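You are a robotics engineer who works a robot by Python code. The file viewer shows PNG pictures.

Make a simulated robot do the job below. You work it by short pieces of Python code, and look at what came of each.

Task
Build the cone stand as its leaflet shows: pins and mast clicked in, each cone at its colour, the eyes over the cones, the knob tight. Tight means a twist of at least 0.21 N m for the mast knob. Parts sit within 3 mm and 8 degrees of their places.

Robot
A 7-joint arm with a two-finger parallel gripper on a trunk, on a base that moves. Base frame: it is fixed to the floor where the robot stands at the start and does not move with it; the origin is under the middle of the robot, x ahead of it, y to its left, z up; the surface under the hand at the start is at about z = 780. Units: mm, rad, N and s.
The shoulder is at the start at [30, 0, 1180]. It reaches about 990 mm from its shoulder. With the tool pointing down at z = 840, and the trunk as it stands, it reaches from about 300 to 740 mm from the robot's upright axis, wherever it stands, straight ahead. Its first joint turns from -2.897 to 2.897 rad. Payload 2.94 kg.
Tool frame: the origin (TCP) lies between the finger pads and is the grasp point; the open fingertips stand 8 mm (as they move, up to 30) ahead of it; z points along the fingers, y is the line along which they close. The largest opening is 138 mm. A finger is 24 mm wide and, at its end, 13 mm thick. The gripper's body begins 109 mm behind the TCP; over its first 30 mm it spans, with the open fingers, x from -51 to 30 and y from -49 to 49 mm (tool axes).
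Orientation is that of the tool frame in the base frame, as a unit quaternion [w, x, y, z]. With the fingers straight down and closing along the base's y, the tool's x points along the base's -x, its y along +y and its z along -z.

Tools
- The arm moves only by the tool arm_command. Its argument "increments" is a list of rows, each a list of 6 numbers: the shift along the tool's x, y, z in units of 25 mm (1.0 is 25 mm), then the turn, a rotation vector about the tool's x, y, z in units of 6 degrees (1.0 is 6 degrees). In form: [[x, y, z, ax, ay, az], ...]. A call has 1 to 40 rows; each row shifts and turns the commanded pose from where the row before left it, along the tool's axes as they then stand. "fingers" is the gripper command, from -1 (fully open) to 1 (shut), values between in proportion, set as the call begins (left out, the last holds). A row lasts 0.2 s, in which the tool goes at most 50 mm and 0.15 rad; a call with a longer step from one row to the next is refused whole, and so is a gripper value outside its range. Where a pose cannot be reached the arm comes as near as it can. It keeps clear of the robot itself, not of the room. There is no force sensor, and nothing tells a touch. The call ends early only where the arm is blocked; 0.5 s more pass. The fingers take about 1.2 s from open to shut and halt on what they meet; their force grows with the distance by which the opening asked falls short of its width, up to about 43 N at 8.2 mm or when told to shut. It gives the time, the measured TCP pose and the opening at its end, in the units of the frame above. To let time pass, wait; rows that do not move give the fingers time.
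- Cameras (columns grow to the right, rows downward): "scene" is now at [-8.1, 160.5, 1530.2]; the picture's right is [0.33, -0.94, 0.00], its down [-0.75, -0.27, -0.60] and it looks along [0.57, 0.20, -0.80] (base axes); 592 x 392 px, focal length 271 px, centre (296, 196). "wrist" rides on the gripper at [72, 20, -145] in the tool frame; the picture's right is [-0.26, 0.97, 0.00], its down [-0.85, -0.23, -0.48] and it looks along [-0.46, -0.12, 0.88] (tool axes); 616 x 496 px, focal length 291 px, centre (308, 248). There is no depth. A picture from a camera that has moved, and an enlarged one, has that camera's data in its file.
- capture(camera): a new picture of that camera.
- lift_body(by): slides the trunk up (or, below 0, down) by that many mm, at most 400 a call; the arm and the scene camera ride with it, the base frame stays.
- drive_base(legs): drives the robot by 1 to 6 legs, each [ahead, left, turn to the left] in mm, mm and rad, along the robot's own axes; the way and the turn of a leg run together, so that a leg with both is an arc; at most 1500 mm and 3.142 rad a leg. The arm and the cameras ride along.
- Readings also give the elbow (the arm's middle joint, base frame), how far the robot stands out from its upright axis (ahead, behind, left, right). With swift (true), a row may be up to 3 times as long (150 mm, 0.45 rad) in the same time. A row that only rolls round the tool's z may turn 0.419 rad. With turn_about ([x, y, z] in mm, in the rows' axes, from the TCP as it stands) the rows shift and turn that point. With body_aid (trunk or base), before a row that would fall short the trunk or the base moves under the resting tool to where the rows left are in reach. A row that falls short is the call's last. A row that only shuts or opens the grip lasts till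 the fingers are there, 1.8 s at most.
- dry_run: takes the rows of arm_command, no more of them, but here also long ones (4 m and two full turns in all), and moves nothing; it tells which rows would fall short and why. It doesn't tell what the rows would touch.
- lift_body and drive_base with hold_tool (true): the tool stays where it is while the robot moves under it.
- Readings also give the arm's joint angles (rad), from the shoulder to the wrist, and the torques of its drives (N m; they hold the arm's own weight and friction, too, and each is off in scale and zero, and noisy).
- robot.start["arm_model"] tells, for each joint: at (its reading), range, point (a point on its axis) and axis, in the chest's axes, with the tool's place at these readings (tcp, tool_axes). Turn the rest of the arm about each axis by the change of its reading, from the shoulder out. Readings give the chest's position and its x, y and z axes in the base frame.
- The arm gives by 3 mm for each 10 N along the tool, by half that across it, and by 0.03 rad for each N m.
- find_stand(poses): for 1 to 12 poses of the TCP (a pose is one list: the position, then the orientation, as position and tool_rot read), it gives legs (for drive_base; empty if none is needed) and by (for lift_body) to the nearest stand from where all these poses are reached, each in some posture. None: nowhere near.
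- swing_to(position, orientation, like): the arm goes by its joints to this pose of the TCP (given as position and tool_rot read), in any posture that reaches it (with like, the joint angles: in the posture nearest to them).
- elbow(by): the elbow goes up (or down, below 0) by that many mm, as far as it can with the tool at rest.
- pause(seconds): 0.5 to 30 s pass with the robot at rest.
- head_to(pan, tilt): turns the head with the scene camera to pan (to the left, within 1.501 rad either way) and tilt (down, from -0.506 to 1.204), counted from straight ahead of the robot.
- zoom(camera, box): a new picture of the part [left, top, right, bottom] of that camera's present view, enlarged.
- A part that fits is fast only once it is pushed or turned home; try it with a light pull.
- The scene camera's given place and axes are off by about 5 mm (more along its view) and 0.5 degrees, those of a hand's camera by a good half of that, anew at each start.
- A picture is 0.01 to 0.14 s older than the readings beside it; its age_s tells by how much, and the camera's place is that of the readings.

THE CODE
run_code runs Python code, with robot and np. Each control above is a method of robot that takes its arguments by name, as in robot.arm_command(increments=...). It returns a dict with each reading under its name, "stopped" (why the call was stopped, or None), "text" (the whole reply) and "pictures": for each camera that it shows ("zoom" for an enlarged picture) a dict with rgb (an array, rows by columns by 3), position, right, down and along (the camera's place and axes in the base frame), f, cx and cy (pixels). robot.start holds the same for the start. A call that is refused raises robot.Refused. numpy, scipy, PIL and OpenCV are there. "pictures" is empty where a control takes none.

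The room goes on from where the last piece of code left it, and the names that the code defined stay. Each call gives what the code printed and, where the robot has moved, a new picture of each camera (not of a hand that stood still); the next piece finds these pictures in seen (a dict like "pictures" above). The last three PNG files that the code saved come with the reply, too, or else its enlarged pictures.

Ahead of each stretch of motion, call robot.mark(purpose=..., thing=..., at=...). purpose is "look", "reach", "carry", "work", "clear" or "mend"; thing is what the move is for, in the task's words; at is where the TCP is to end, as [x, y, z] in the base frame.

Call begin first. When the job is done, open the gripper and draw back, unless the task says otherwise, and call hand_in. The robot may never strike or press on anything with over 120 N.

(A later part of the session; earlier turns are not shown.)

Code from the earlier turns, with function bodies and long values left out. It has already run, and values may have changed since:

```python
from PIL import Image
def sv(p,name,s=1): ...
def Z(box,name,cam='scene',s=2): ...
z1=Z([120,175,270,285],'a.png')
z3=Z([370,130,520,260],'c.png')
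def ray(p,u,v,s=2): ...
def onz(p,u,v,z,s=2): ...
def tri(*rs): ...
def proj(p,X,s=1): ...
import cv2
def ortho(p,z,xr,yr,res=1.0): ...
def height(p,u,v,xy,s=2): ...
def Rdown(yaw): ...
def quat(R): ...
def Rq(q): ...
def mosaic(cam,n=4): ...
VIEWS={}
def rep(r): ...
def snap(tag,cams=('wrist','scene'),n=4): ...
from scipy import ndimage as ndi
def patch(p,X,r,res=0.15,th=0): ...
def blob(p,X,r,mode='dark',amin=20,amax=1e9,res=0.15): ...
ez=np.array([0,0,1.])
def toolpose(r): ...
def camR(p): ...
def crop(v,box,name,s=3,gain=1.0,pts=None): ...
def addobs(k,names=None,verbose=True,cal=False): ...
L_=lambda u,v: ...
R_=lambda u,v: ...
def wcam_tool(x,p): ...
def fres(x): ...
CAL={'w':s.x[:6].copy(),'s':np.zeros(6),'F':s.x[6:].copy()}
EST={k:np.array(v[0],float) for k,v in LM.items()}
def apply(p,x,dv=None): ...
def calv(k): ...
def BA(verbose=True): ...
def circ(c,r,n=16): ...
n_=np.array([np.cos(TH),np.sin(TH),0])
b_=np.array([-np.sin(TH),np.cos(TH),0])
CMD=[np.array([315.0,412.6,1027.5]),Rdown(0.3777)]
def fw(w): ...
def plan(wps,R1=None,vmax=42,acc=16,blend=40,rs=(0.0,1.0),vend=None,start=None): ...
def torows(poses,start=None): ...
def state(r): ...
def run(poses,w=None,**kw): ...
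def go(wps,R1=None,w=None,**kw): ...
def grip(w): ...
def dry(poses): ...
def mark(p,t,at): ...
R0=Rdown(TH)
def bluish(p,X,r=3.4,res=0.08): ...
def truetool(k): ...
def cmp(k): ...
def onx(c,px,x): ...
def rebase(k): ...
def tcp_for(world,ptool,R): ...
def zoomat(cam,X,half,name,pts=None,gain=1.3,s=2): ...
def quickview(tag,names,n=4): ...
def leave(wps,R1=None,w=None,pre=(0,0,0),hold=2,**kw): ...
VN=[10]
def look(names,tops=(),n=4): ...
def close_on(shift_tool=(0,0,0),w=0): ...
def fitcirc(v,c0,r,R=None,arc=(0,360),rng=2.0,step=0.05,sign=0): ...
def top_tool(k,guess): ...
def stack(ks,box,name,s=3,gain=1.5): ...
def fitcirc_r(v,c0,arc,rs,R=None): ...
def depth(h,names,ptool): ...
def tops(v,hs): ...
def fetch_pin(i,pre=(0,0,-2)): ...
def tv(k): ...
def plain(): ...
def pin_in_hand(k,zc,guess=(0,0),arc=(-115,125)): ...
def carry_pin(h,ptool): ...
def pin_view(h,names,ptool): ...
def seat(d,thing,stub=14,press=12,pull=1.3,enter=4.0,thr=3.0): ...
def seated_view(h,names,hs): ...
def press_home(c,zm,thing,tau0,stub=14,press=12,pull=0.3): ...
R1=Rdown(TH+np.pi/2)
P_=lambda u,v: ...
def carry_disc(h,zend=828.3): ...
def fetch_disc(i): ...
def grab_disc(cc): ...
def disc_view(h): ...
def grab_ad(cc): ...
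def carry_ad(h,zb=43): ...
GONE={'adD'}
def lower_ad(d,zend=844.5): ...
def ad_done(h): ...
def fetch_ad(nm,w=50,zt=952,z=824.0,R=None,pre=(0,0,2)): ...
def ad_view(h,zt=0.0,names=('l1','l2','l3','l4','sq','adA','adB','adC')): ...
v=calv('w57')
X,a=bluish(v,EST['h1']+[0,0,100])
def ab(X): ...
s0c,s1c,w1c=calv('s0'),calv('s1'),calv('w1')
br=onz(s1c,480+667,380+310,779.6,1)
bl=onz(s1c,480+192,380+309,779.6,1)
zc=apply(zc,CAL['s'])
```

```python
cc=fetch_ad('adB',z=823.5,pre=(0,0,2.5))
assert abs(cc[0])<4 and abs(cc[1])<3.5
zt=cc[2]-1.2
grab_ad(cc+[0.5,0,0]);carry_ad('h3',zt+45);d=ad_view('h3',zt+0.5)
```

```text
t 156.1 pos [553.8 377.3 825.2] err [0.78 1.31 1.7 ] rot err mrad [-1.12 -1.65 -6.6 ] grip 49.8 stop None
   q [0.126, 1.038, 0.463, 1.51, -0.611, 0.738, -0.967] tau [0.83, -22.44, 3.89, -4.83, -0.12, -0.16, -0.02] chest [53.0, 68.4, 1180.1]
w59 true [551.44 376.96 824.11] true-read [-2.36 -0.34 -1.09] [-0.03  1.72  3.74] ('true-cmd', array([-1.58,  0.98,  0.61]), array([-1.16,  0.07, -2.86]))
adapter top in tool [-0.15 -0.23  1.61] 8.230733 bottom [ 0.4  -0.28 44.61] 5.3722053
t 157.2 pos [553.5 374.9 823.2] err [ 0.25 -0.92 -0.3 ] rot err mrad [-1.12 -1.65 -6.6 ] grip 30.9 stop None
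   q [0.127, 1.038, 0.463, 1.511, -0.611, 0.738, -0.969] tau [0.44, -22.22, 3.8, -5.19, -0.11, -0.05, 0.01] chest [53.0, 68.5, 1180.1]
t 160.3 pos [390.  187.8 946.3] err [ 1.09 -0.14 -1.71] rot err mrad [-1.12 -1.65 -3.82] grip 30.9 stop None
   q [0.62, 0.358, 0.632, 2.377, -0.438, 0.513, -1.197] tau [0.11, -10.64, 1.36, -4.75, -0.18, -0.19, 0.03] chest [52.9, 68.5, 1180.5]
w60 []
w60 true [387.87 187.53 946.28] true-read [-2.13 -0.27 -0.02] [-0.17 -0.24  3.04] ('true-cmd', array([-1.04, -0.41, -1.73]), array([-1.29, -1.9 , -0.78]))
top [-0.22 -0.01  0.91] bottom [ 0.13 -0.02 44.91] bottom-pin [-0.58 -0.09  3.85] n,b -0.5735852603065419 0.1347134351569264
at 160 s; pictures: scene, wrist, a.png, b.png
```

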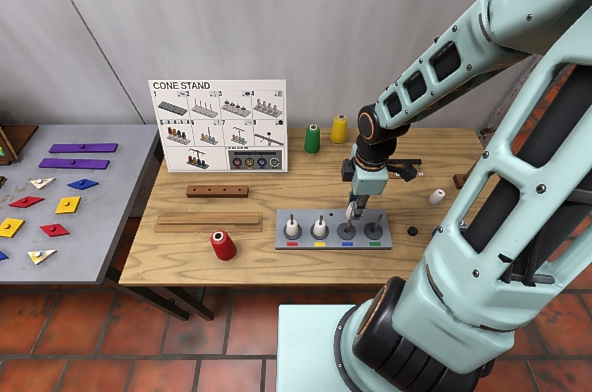

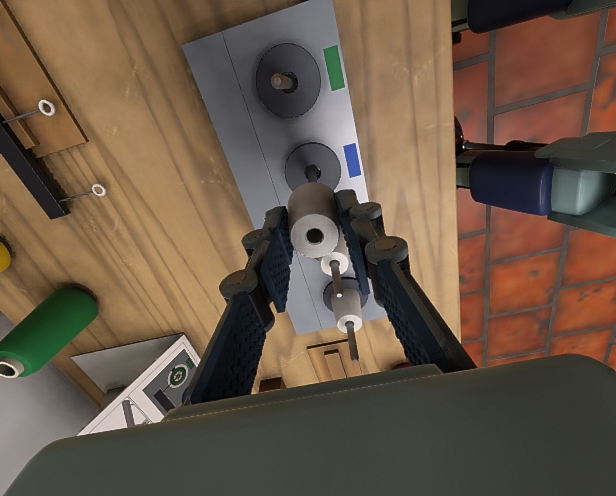

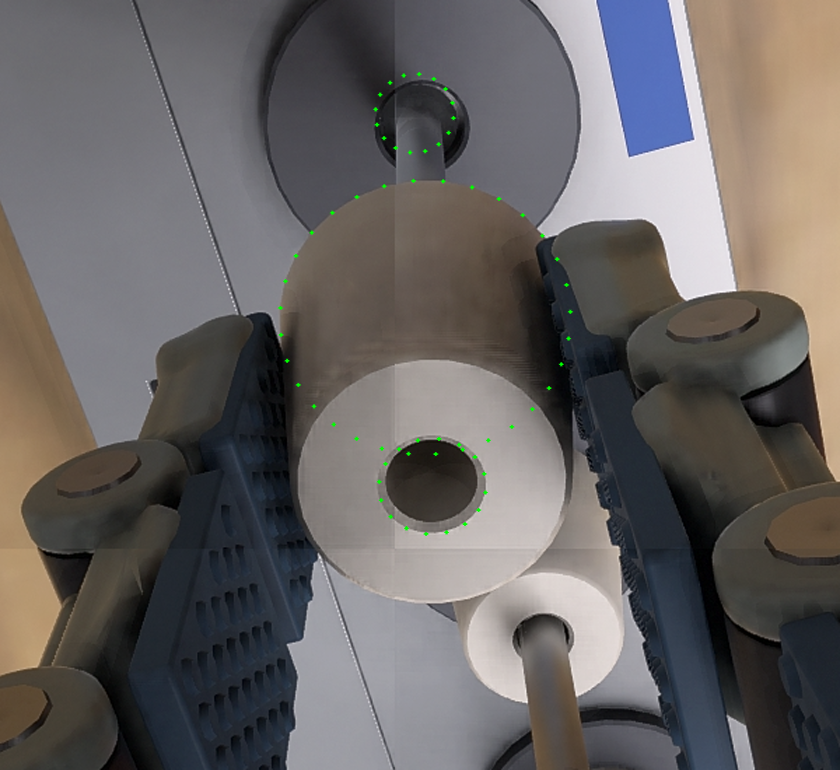

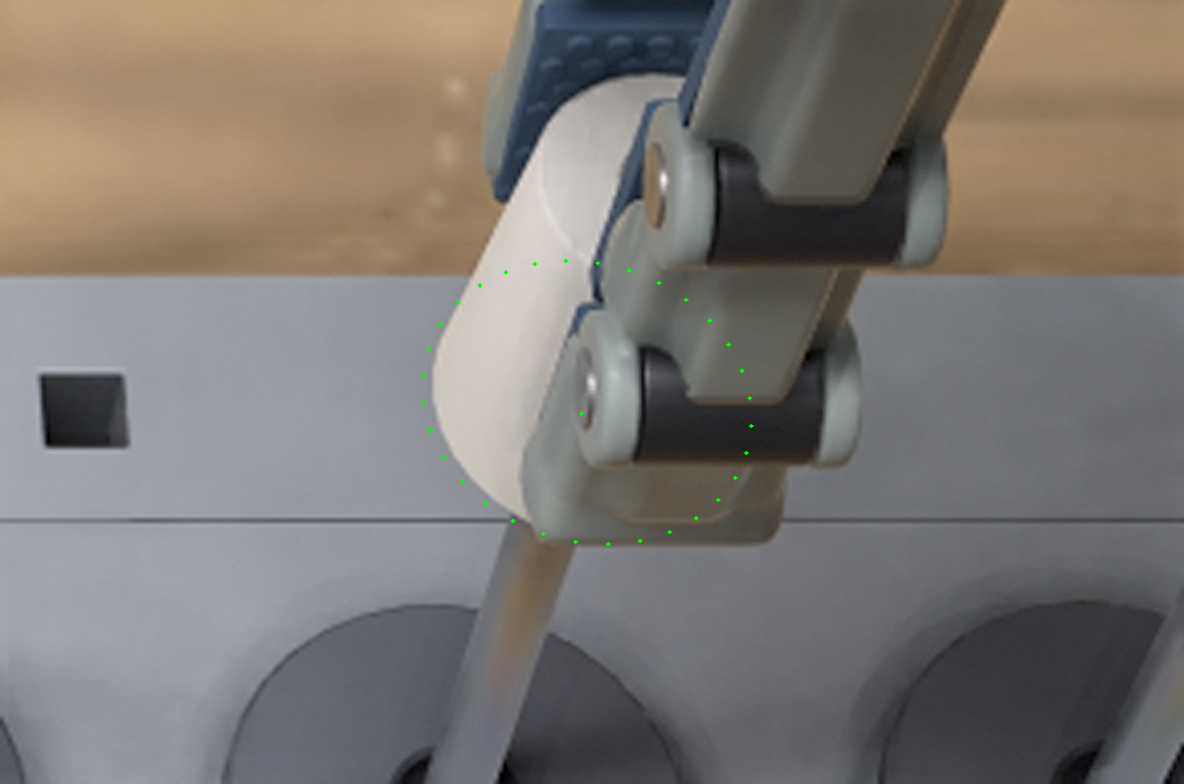

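```python
_blob0=blob
def blob(p,X,r,mode='dark',amin=20,amax=1e9,res=0.15):
    if mode!='sat': return _blob0(p,X,r,mode,amin,amax,res)
    X=np.array(X,float)
    for it in range(2):
        g1=np.arange(-10,10.01,res);g2=np.arange(-20,20.01,res);A,B=np.meshgrid(g1,g2,indexing='ij')
        Pw=X+A[...,None]*n_+B[...,None]*b_;uv=(proj(p,Pw)-0.5).astype(np.float32)
        f=cv2.remap(p['rgb'],uv[...,0],uv[...,1],cv2.INTER_LINEAR).astype(float)
        i0,j0=f.shape[0]//2,f.shape[1]//2
        ch=f/(f.sum(-1,keepdims=True)+20);c0=np.median(ch[i0-12:i0+12,j0-40:j0+40].reshape(-1,3),0)
        u=c0-c0.mean()
        if np.linalg.norm(u)<0.08: return None
        sc=((ch-ch.mean(-1,keepdims=True))@u)/(u@u)
        m=(sc>0.5)&(np.linalg.norm(ch-c0,axis=-1)<0.7*np.linalg.norm(u));m=ndi.binary_opening(ndi.binary_fill_holes(m),iterations=2)
        lab,n=ndi.label(m)
        if lab[i0,j0]==0: return None
        mk=lab==lab[i0,j0];X=Pw[mk].mean(0);a=mk.sum()*res*res
    return (X,a) if 362<a<410 else None
addobs('w60',['l1','l2','l3','l4'],cal=True);addobs('w57',['l1','l2','l3','l4'],cal=True);BA(False);t,R=cmp('w60')
d=t+R@[0.1,0,44.9]-EST['h3']-[0,0,100];print(d,d@n_,d@b_)
```

```text
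w60 l3 [-0.91  1.4   0.  ] 376
w60 l4 [-0.85  1.44 -0.  ] 377
w57 l2 [ 0.15 -0.06  0.  ] 377
w57 l3 [ 0.2  -0.09  0.  ] 380
w60 true [388.5  186.35 946.28] true-read [-1.5  -1.45 -0.02] [-0.45 -0.41  2.96] ('true-cmd', array([-0.41, -1.59, -1.73]), array([-1.57, -2.07, -0.86]))
[ 0.22 -1.24  3.5 ] -0.25496697023282555 -1.2362666303823433
at 160 s; pictures: none, as the robot has not moved
```

```python
ok=lower_ad(np.r_[0.8*d[:2],4.5],848.0);ad_done('h3')
```

```text
t 161.4 pos [386.8 188.5 934.4] err [-1.93 -0.44 -0.11] rot err mrad [-1.12 -1.65 -6.6 ] grip 30.9 stop None
   q [0.579, 0.387, 0.595, 2.382, -0.482, 0.48, -1.152] tau [0.29, -11.01, 1.57, -3.91, -0.15, -0.17, 0.05] chest [53.0, 68.5, 1180.5]
t 163.0 pos [389.3 189.1 851.1] err [0.57 0.16 3.1 ] rot err mrad [-2.25 -3.31 -6.6 ] grip 30.9 stop None
   q [0.295, 0.614, 0.279, 2.365, -0.74, 0.243, -0.904] tau [-0.61, -12.51, 1.97, -2.48, -0.04, -0.86, 0.06] chest [52.6, 68.1, 1180.6]
w61 true [388.83 189.35 849.29] true-read [-0.47  0.25 -1.81] [1.01 2.09 3.58] ('true-cmd', array([0.1 , 0.42, 1.29]), array([-1.24, -1.22, -3.02]))
[0.4  0.04 0.  ] [ 0.42  1.92 51.42]
at 163 s; pictures: scene, wrist, a.png
```

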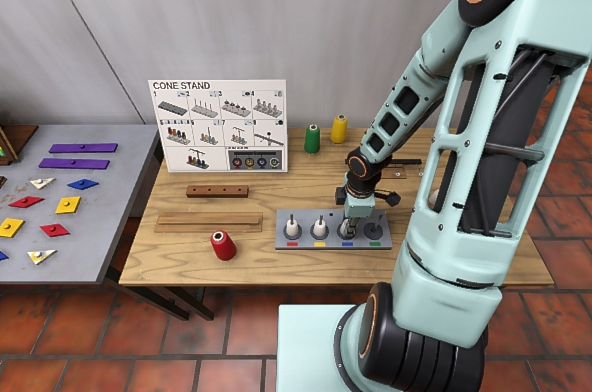

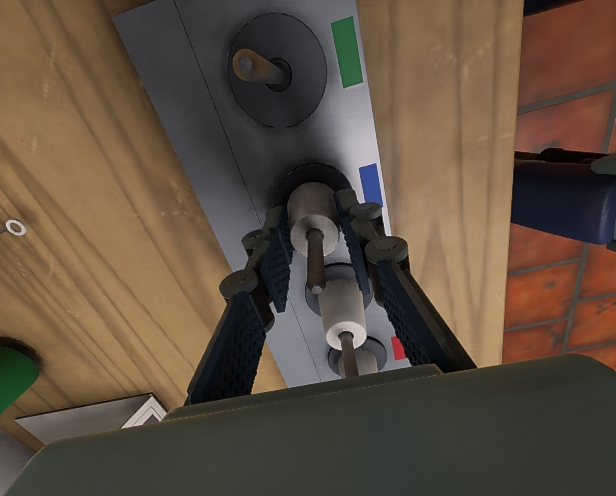

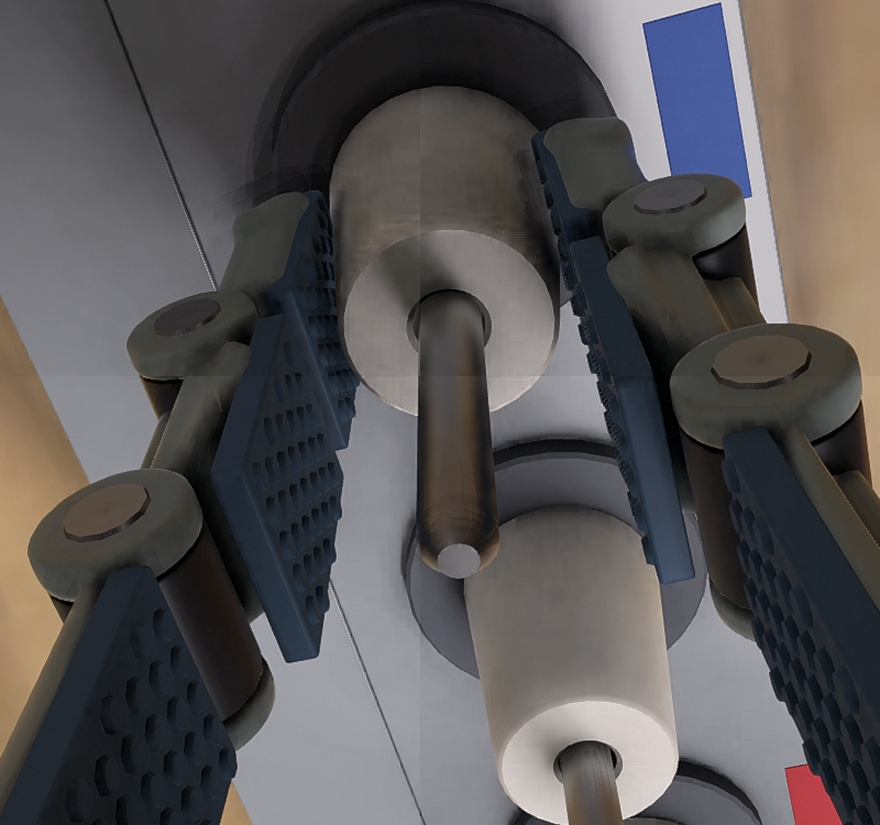

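```python
cc=fetch_ad('adC',z=823.5,pre=(0,0,1))
assert abs(cc[0])<4 and abs(cc[1])<3.5
zt=cc[2]-1.2
grab_ad(cc+[0.5,0,0]);carry_ad('h4',zt+45);d=ad_view('h4',zt+0.5)
```

```text
t 167.3 pos [616.4 -53.5 825.4] err [-0.06 -0.82  1.9 ] rot err mrad [-2.25 -3.31 -6.6 ] grip 50.2 stop None
   q [0.923, 1.019, 0.443, 1.541, -0.593, 0.716, -1.773] tau [0.45, -21.3, 3.88, -5.36, 0.0, -0.01, -0.05] chest [51.6, 67.9, 1179.0]
w62 true [615.9  -51.78 824.72] true-read [-0.5   1.72 -0.68] [-1.28  2.09  4.04] ('true-cmd', array([-0.56,  0.9 ,  1.22]), array([-3.53, -1.22, -2.55]))
adapter top in tool [-1.39 -0.72  2.23] 8.991225 bottom [-0.51 -0.5  45.23] 5.6655383
t 168.6 pos [615.9 -52.4 823.2] err [-0.8  -0.48 -0.3 ] rot err mrad [-2.25 -3.31 -6.6 ] grip 33.0 stop None
   q [0.922, 1.018, 0.443, 1.543, -0.595, 0.714, -1.772] tau [0.53, -21.82, 3.7, -5.06, -0.06, -0.11, 0.01] chest [51.7, 67.9, 1179.0]
t 171.7 pos [416.7 114.1 949.1] err [-1.42  0.57  0.47] rot err mrad [-2.25 -3.31 -6.6 ] grip 33.0 stop None
   q [0.864, 0.377, 0.651, 2.337, -0.452, 0.543, -1.417] tau [0.05, -11.11, 1.63, -4.47, -0.17, -0.19, 0.04] chest [52.1, 69.1, 1179.5]
w63 ['l1', 'l4']
w63 true [417.42 113.81 948.3 ] true-read [ 0.72 -0.29 -0.8 ] [-0.61  1.91  4.2 ] ('true-cmd', array([-0.7 ,  0.27, -0.32]), array([-2.86, -1.4 , -2.4 ]))
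top [-1.68 -0.06  1.53] bottom [-1.17 -0.02 45.53] bottom-pin [-0.62  1.74  4.65] n,b 0.06792489187657474 1.8450919825743024
at 172 s; pictures: scene, wrist, a.png, b.png
```

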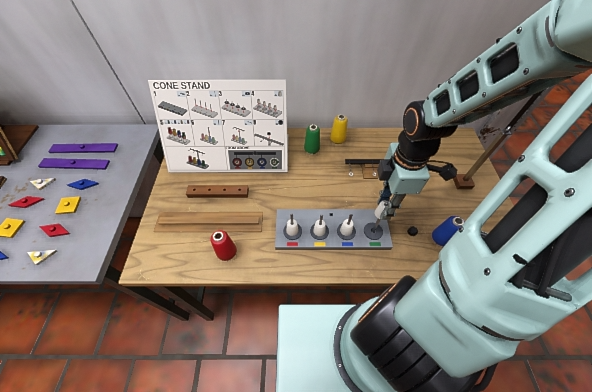

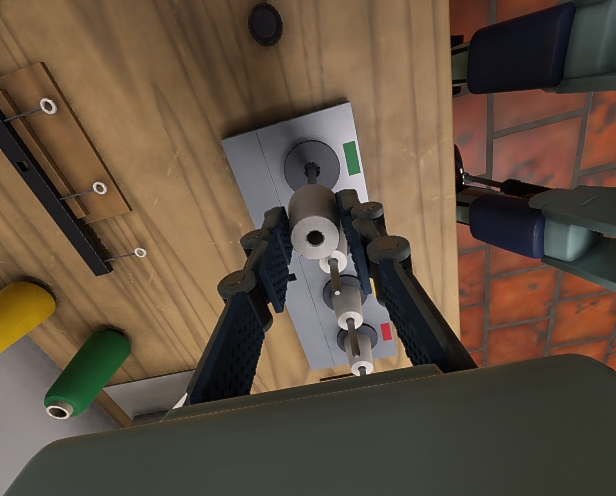

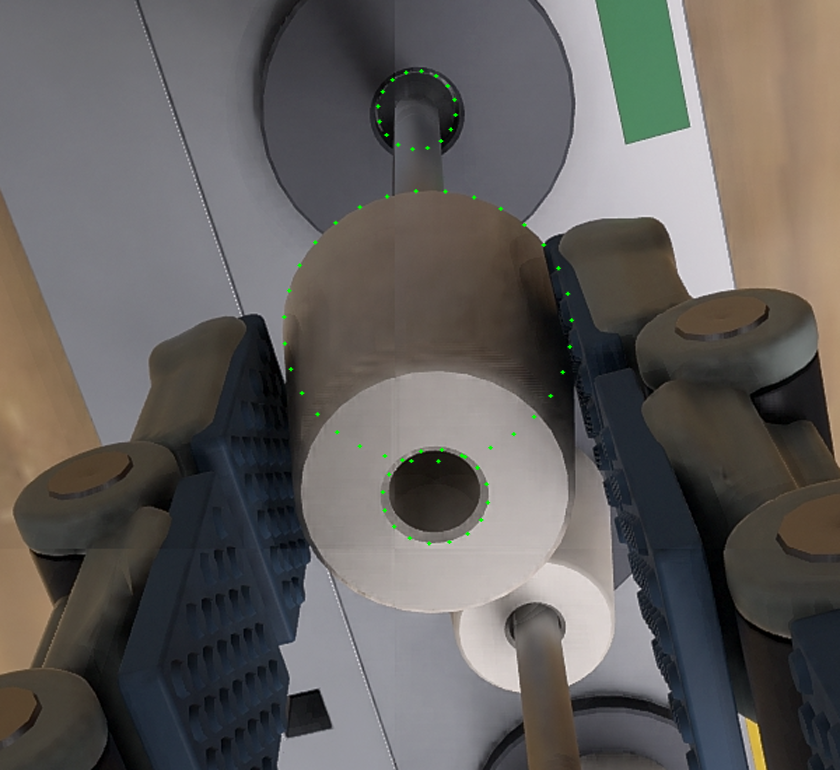

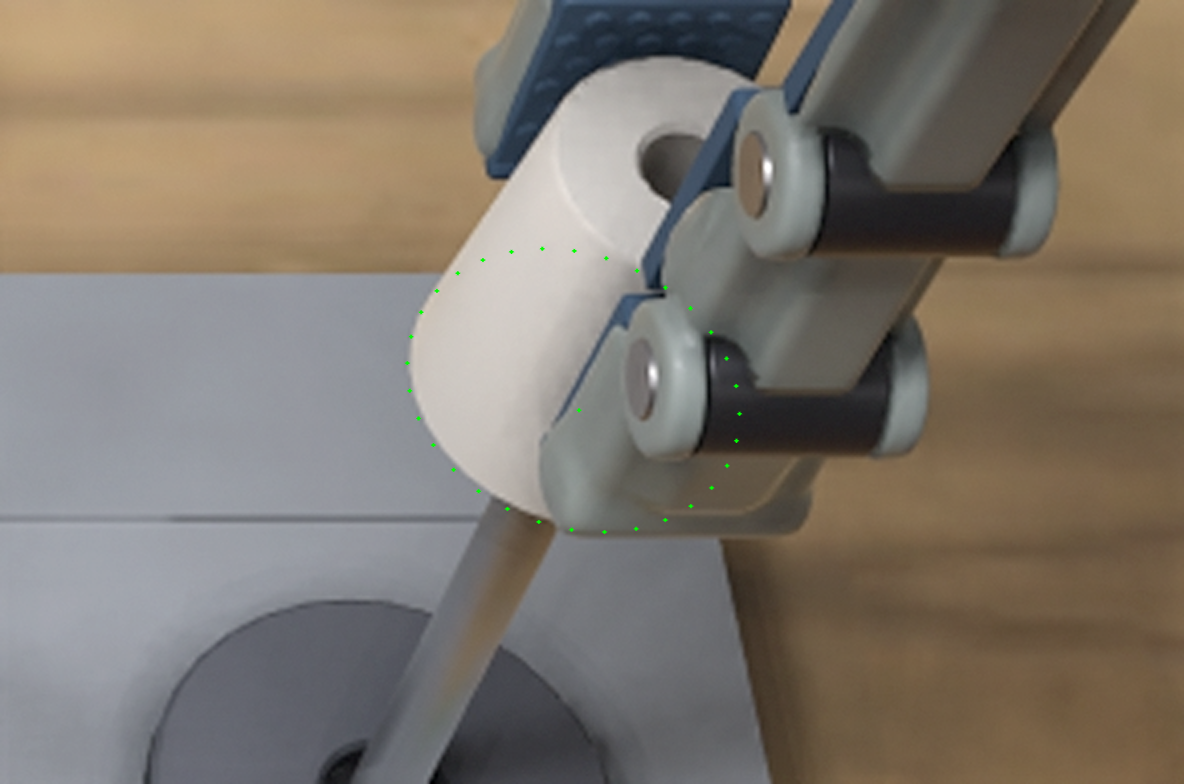

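```python
ok=lower_ad(np.r_[0.9*d[:2],4.7],847.3);ad_done('h4')
Image.fromarray(VIEWS['w62']['rgb']).resize((1232,992),Image.LANCZOS).save('b.png')
zc=apply(Z([295,108,360,158],'c.png'),CAL['s'])
```

```text
t 172.9 pos [417.4 111.9 936.3] err [-1.28 -0.07  1.37] rot err mrad [-2.25 -3.31 -6.6 ] grip 33.0 stop None
   q [0.834, 0.41, 0.611, 2.342, -0.497, 0.508, -1.386] tau [0.33, -11.32, 1.5, -4.24, -0.14, -0.19, 0.06] chest [52.1, 69.1, 1179.5]
t 174.5 pos [418.3 112.1 851.3] err [-0.38  0.13  4.  ] rot err mrad [-2.25 -3.31 -6.6 ] grip 33.0 stop None
   q [0.571, 0.63, 0.316, 2.327, -0.747, 0.278, -1.15] tau [-0.14, -11.88, 1.18, -1.93, -0.12, -0.24, 0.03] chest [51.6, 69.0, 1179.7]
w64 true [419.28 111.   849.41] true-read [ 0.98 -1.1  -1.89] [-1.49  1.93  1.88] ('true-cmd', array([ 0.61, -0.97,  2.11]), array([-3.75, -1.39, -4.72]))
[-0.64  0.09  0.  ] [ 1.59 -2.04 51.28]
at 174 s; pictures: scene, wrist, a.png, b.png, c.png
```

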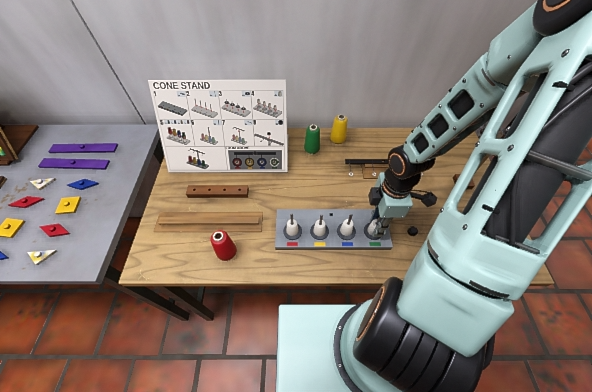

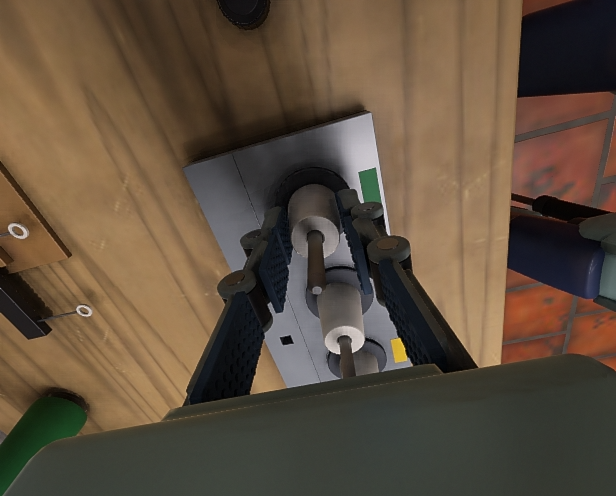

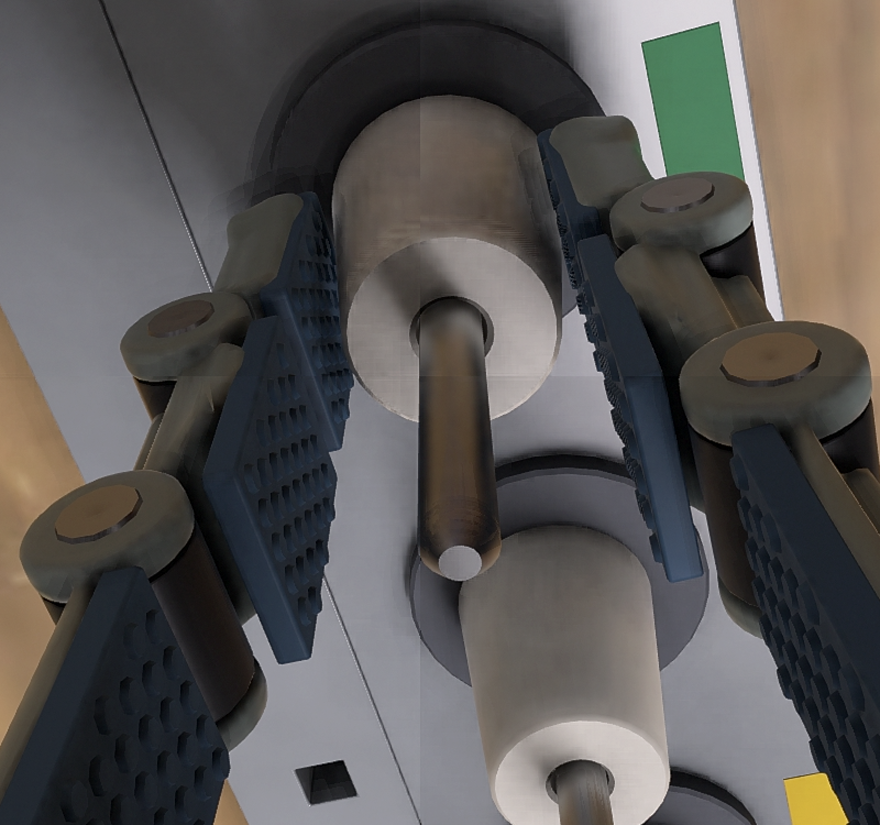

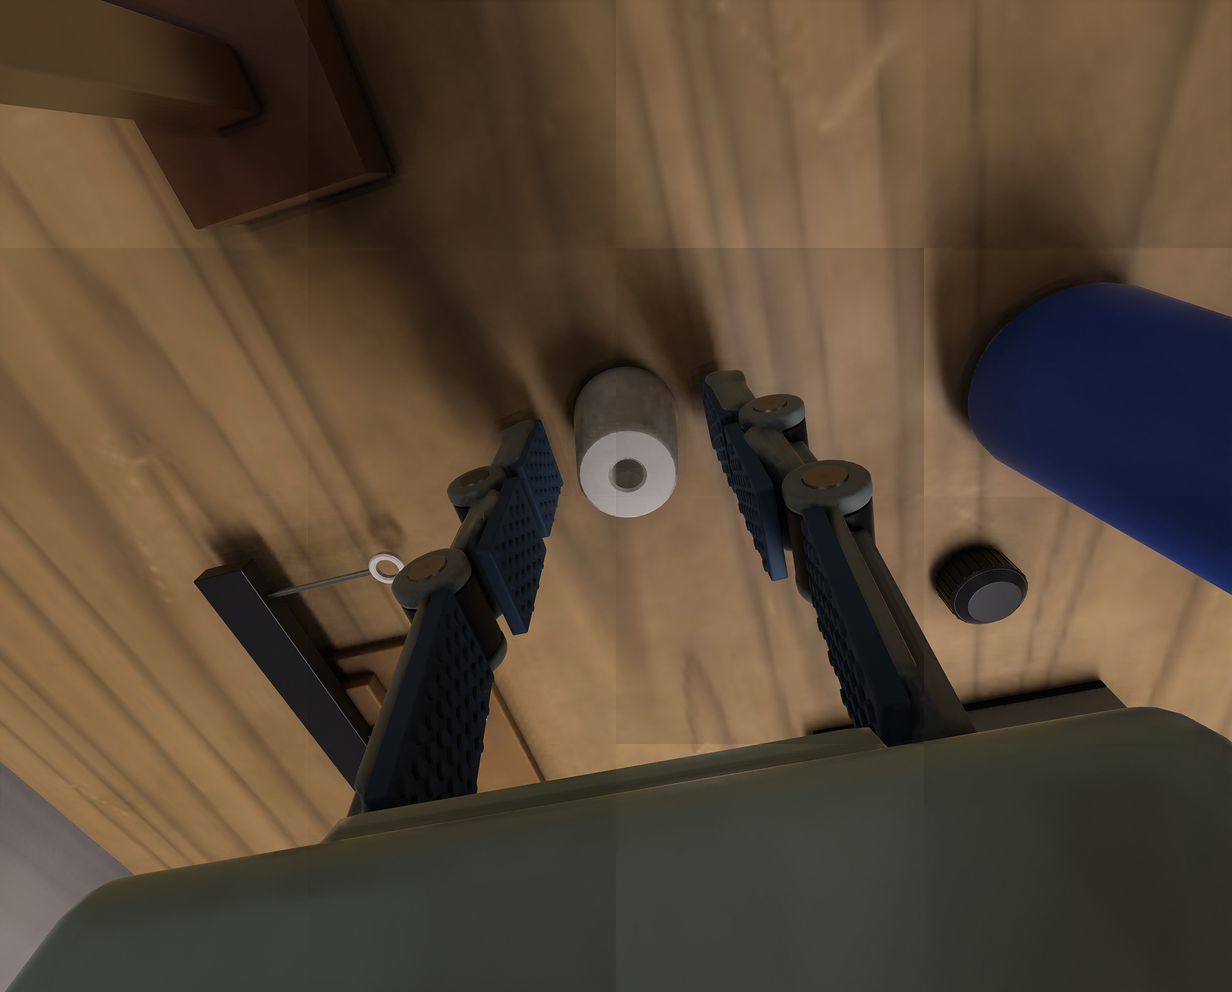

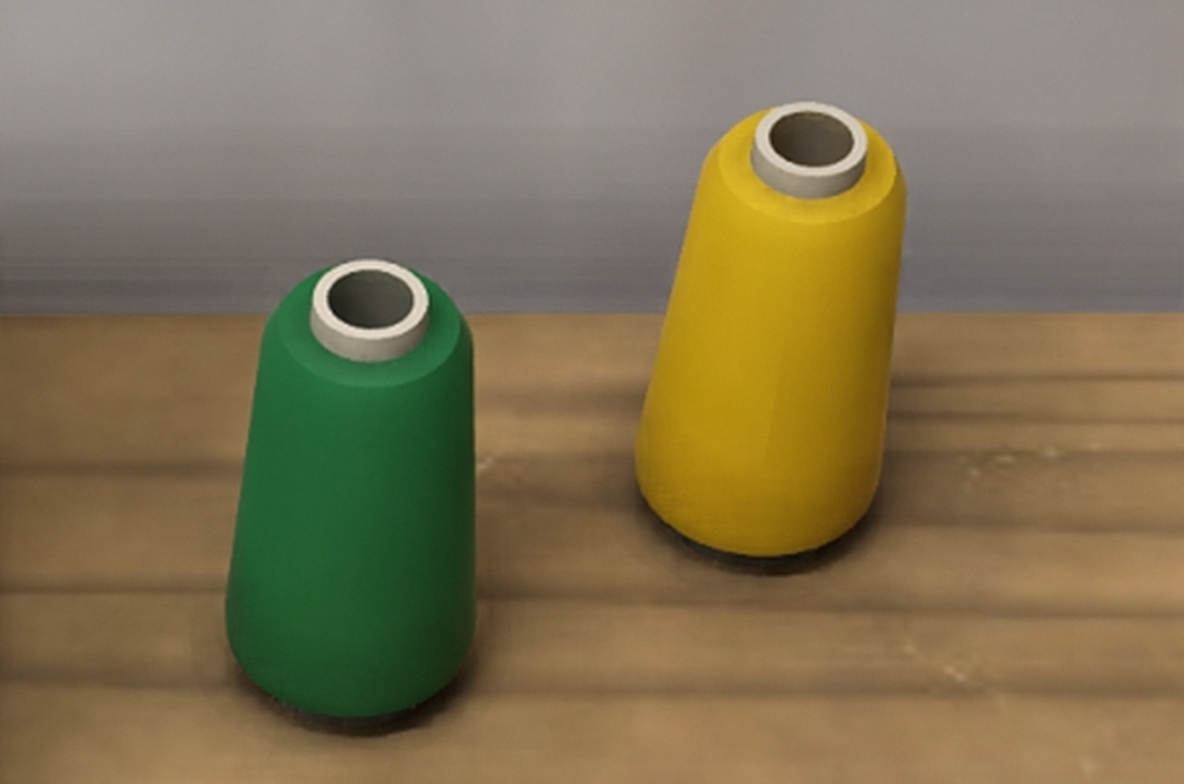

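```python
z1c,z3c=apply(z1,CAL['s']),apply(z3,CAL['s'])
CONE={}
CONE['green']=tri(ray(zc,370,298),ray(calv('w63'),59*4,411*4,1),ray(calv('w2'),149*4,414*4,1))
CONE['blue']=tri(ray(z3c,563,589),ray(calv('w0'),204*2,636*2,1),ray(calv('w4'),34*4,268*4,1))
CONE['red']=tri(ray(z1c,652,535),ray(calv('w1'),850*2,101*2,1))
print(CONE)
def ring(v,X):
    c,sc=fitcirc(v,X,9,None,rng=4,sign=1);return c,sc
views={'green':[zc,calv('w63'),calv('w2'),calv('s1')],'blue':[z3c,calv('w0'),calv('w4'),calv('w5')],'red':[z1c,calv('w1'),calv('s1')]}
for k in views:
    X=CONE[k][0];rs=[]
    for v in views[k]:
        c,sc=ring(v,X);rs.append(ray(v,*proj(v,c),1));print('  ',k,c-X,round(float(sc),2))
    CONE[k]=tri(*rs)[0];print(k,CONE[k],tri(*rs)[1],ab(CONE[k]))
# yellow: foot from the picture, then height
for nm,q in (('green',(352,733)),('yellow',(765,575))):
    f=onz(zc,*q,779.6);print(nm,'near foot',ab(f))
yg=onz(zc,352,733,779.6);rad=np.linalg.norm(CONE['green'][:2]-yg[:2]);print('foot radius',rad)
f=onz(zc,765,575,779.6);u=f-zc['position'];u[2]=0;u/=np.linalg.norm(u);yc=f+u*rad;print(yc,height(zc,810,139,yc))
def outline(X,prof): return np.concatenate([circ(np.r_[X[:2],X[2]-h],r,24) for h,r in prof])
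CONE['yellow']=height(zc,810,139,yc)[0]
prof=[(0,12),(10,20.5),(92,26.5)]
crop(zc,[0,0,592,392],'a.png',2,1.2,proj(zc,np.r_[outline(CONE['green'],prof),outline(CONE['yellow'],prof)]))
v=calv('w4');crop(v,[0,700,700,1200],'b.png',1.7,1.5,proj(v,outline(CONE['blue'],prof)))
v=calv('w1');crop(v,[1420,40,1840,400],'c.png',2.5,1.3,proj(v,outline(CONE['red'],prof)))
```

```text
{'green': (array([681.3 , 400.17, 888.38]), [2.11, 0.47, 1.67]), 'blue': (array([478.3 , -82.77, 889.89]), [1.46, 0.83, 1.06]), 'red': (array([204.75, 491.34, 890.83]), [0.39, 0.39])}
   green [2.62 0.82 0.  ] 0.93
   green [1.72 2.85 0.  ] 0.77
   green [ 3.67 -1.95  0.  ] 0.61
   green [2.38 0.62 0.  ] 0.9
green [681.09 399.99 890.56] [0.38, 0.51, 0.16, 0.17] [780.44 121.61 890.56]
   blue [ 1.62 -1.18  0.  ] 0.9
   blue [ 1.72 -1.82  0.  ] 0.75
   blue [ 1.72 -0.28  0.  ] 0.5
   blue [ 1.62 -0.33  0.  ] 0.5
blue [480.23 -83.96 889.57] [0.13, 0.71, 0.46, 0.36] [ 415.74 -254.61  889.57]
   red [-0.18  0.67  0.  ] 0.99
   red [0.33 0.33 0.  ] 0.77
   red [-0.15  0.67  0.  ] 0.99
red [204.87 492.22 890.07] [0.17, 0.31, 0.14] [371.47 382.44 890.07]
green near foot [755.58 121.51 779.6 ]
yellow near foot [807.2   19.19 779.6 ]
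foot radius 24.858833633977476
[768.15 318.67 779.6 ] (array([766.92, 325.66, 890.97]), np.float64(7.094201116850812))
at 174 s; pictures: a.png, b.png, c.png
```

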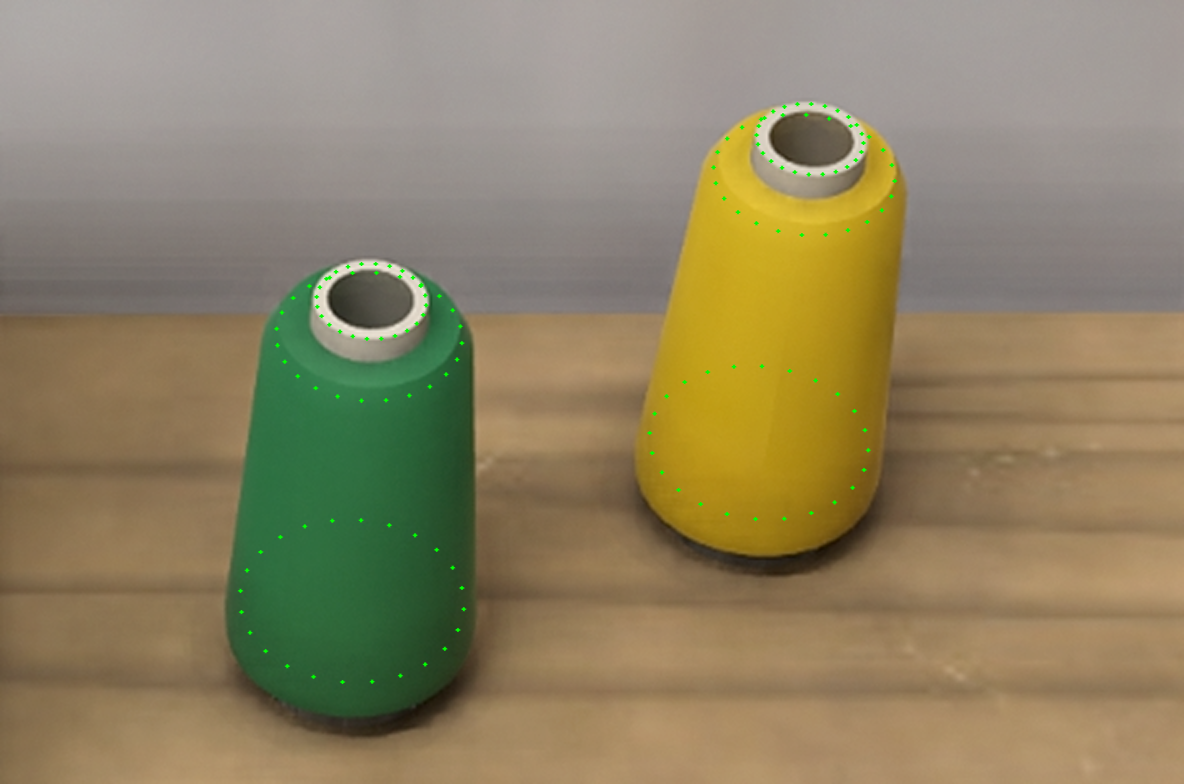

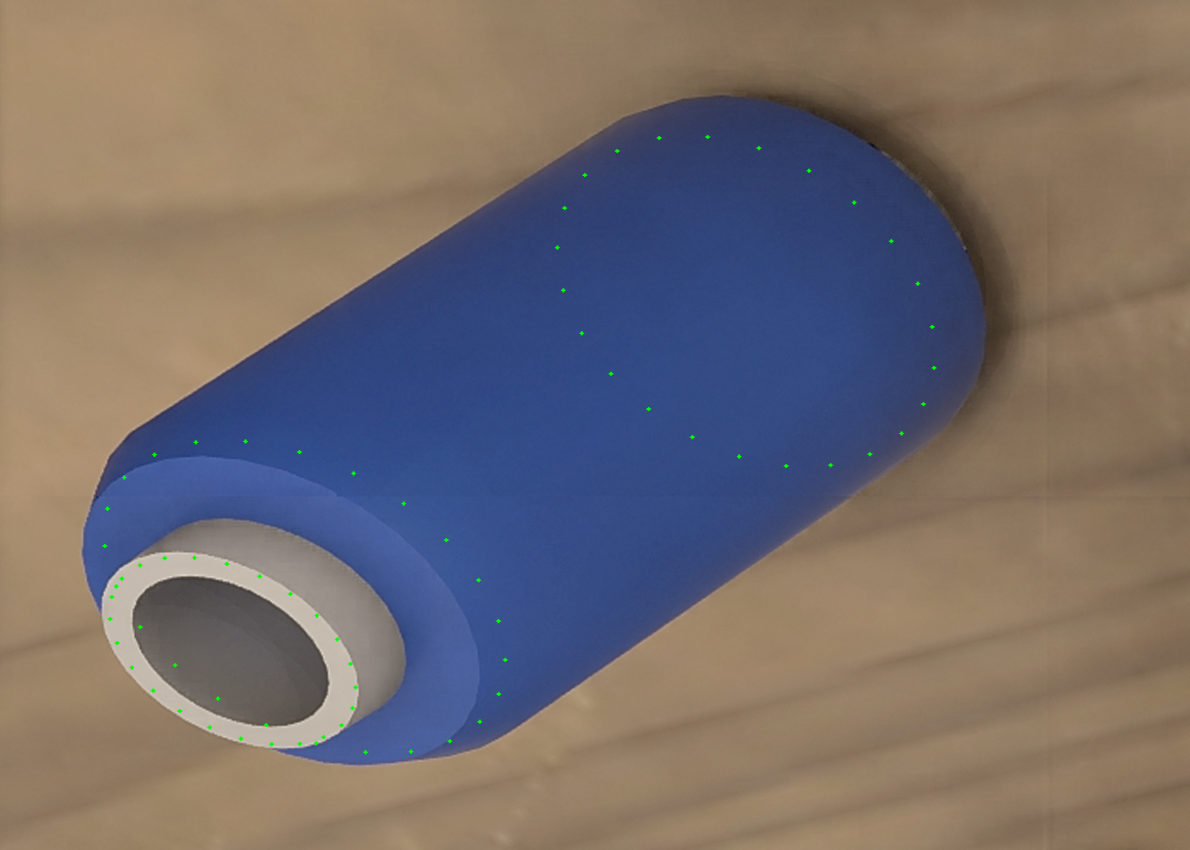

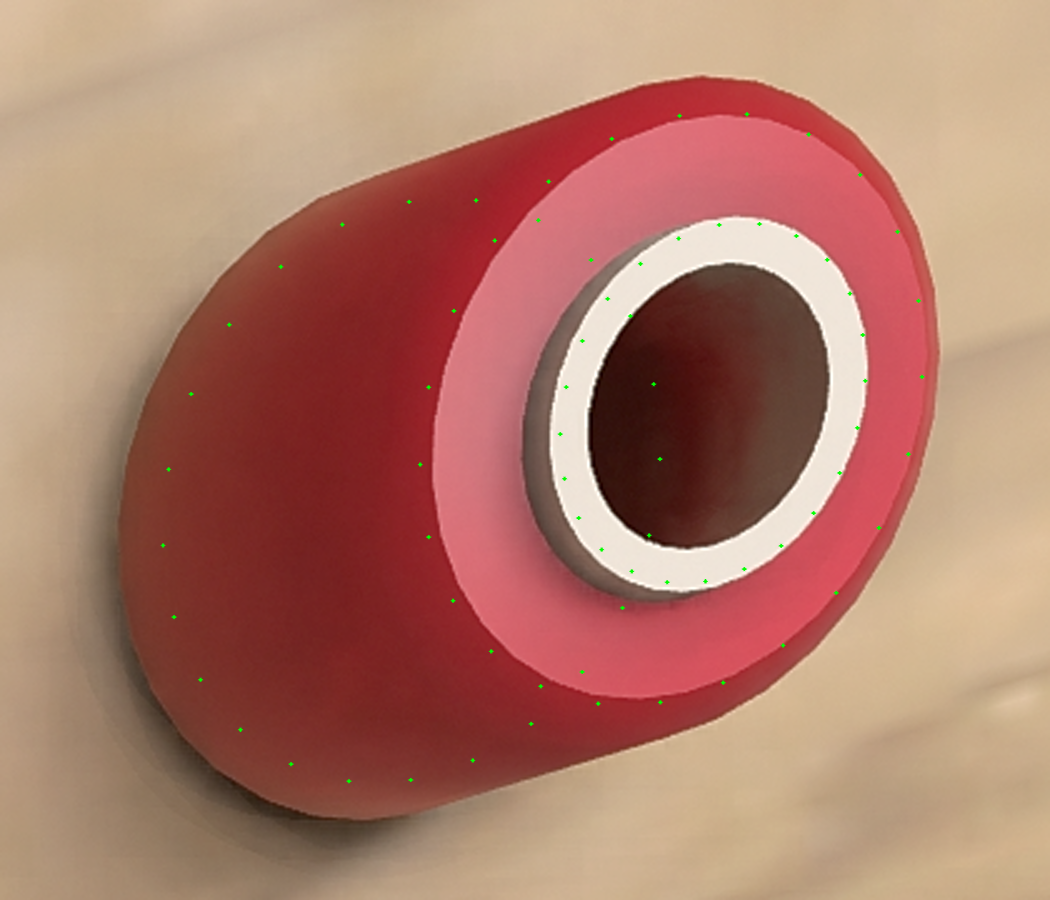

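```python
CONE['yellow']=onz(zc,810,139,890);print(CONE['yellow'],ab(CONE['yellow']),'back edge',ab(onz(zc,600,313,779.6)))
def cone_in_hand(g,ax=None):
    k=plain();t,R=cmp(k);c=tv(k);g=R.T@(g-t) if ax is None else np.array(g,float)
    Rc=R.T@R0 if ax is None else ax
    cc,sc=fitcirc(c,g,9.5,Rc,rng=5,sign=1);print('cone top in tool',cc,sc)
    dn=Rc[:,2];pts=np.concatenate([circ([0,0,0],r,24)@Rc.T+cc+dn*h for h,r in [(0,9.5),(0,12.5),(98,30)]])
    crop(c,[800,560,1800,1400],'a.png',1.0,1.3,proj(c,pts));return cc,t,R
def fetch_cone(nm,R,zt=955,pre=(0,0,1.5),w=67,off=(0,0,0)):
    tgt=np.r_[CONE[nm][:2],874.0]+off;mark('reach',nm+' cone',tgt)
    leave([np.r_[CMD[0][:2],zt],np.r_[tgt[:2],zt],tgt],R,w=w,pre=pre,blend=[20,26],vend=12,rs=(0.1,0.85))
    return cone_in_hand(np.r_[CONE[nm][:2],890])
cc,t,R=fetch_cone('blue',R1)
```

```text
[768.09 325.86 890.  ] [834.1  20.7 890. ] back edge [899.98  53.44 779.6 ]
t 177.7 pos [480.  -85.6 875.1] err [-0.23 -1.64  1.1 ] rot err mrad [ 2.78  0.53 -4.95] grip 66.7 stop None
   q [1.166, 0.712, 0.475, 2.03, -0.613, 0.541, -1.819] tau [0.09, -17.26, 2.8, -4.0, -0.15, -0.22, 0.09] chest [52.1, 69.1, 1179.4]
w65 true [479.19 -85.24 875.01] true-read [-0.81  0.36 -0.09] [ 0.19 -0.9   2.21] ('true-cmd', array([-1.04, -1.28,  1.01]), array([ 2.97, -0.36, -2.74]))
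cone top in tool [ -2.28  -1.69 -14.98] 0.998472
at 178 s; pictures: scene, wrist, a.png
```

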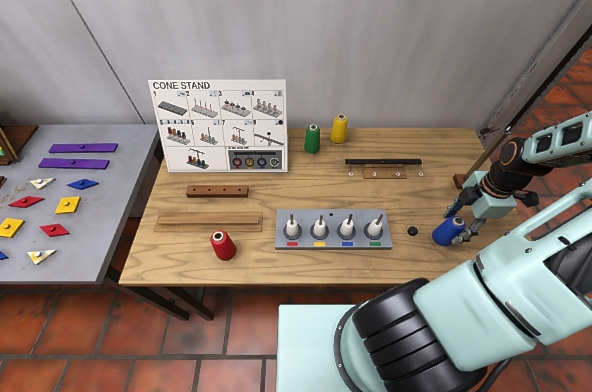

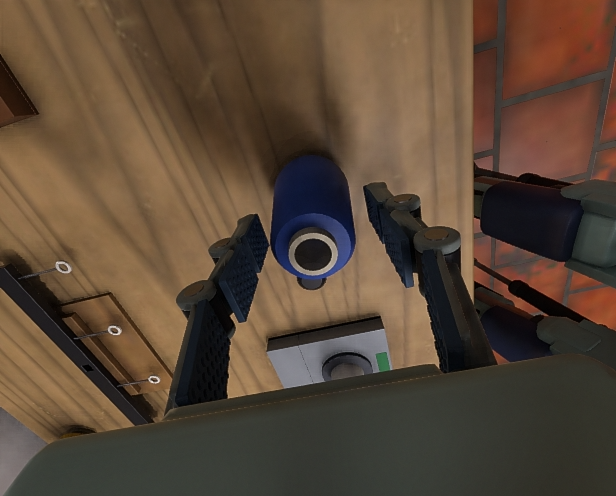

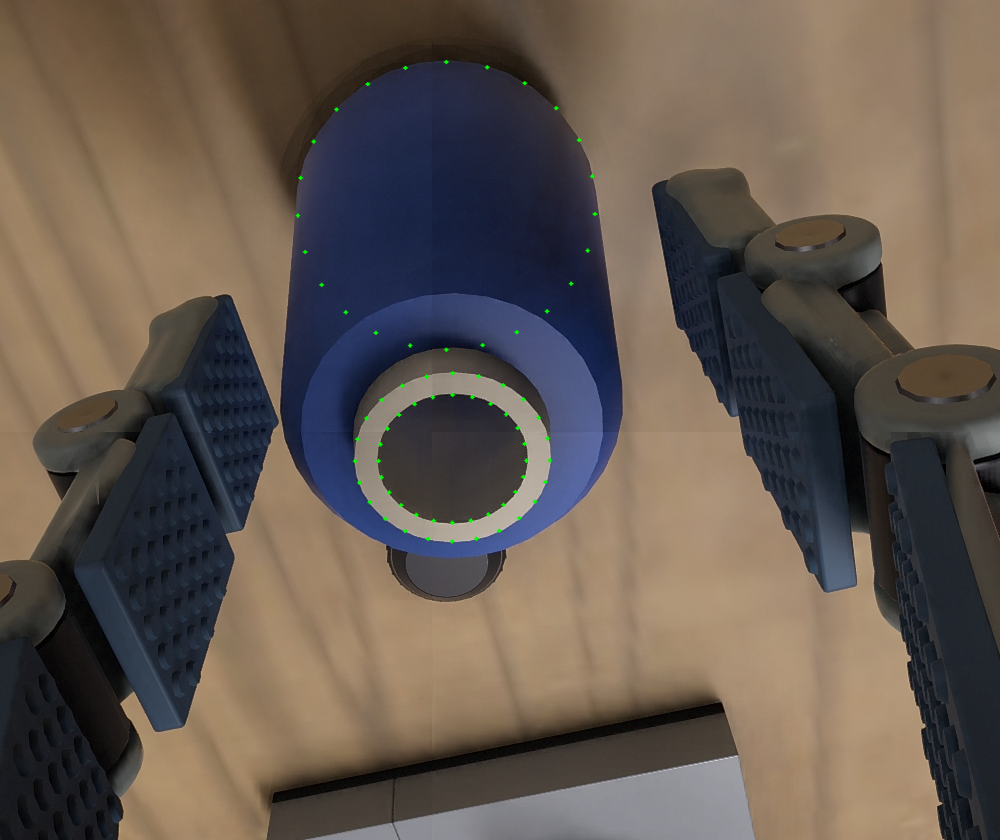

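```python
def grab_cone(cc,nom=(0,0)):
    r=close_on((0.8*(cc[0]-nom[0]),0.8*(cc[1]-nom[1]),0),w=42);assert 46<r['grip_width']<56
def carry_cone(nm,h,R,zend,off=(0,0,0),mid=None,blend=(70,22)):
    tgt=np.r_[EST[h][:2],zend]+off;mark('carry',nm+' cone',tgt)
    w=[np.r_[CMD[0][:2],1024]]+([] if mid is None else [mid])+[np.r_[tgt[:2],1024],tgt]
    ps=plan(w,R,blend=list(blend),vend=7,rs=(0.15,0.75));dry(ps);return run(ps)
grab_cone(cc)
carry_cone('blue','h3',R1,904,off=(0.4,0.6,0))
cc,t,R=cone_in_hand([0,0,-15],np.eye(3));print(t-EST['h3'])
zs=zoomat('scene',EST['h3']+[0,0,40],26,'b.png',circ(EST['h3']+[0,0,5.5],24,32))
```

```text
t 178.5 pos [480.6 -82.9 874.6] err [-0.21 -1.14  0.6 ] rot err mrad [ 2.78  0.53 -4.95] grip 51.9 stop None
   q [1.159, 0.714, 0.473, 2.03, -0.613, 0.541, -1.812] tau [0.61, -16.49, 2.98, -4.61, -0.1, -0.25, 0.0] chest [52.1, 69.1, 1179.4]
17 every row is in reach
t 182.4 pos [389.  187.5 904.2] err [ 0.32 -0.53  0.2 ] rot err mrad [ 2.78  0.53 -4.95] grip 51.9 stop None
   q [0.578, 0.492, 0.59, 2.382, -0.686, 0.426, -0.97] tau [0.07, -12.99, 2.02, -3.45, -0.16, -0.2, 0.06] chest [52.2, 69.1, 1179.6]
w66 true [389.91 188.41 903.42] true-read [ 0.91  0.91 -0.78] [-2.3  -1.78  0.95] ('true-cmd', array([ 1.23,  0.38, -0.58]), array([ 0.49, -1.25, -4.  ]))
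cone top in tool [  0.03  -0.34 -15.  ] 0.99770254
[  1.63   0.98 105.32]
at 182 s; pictures: scene, wrist, a.png, b.png
```

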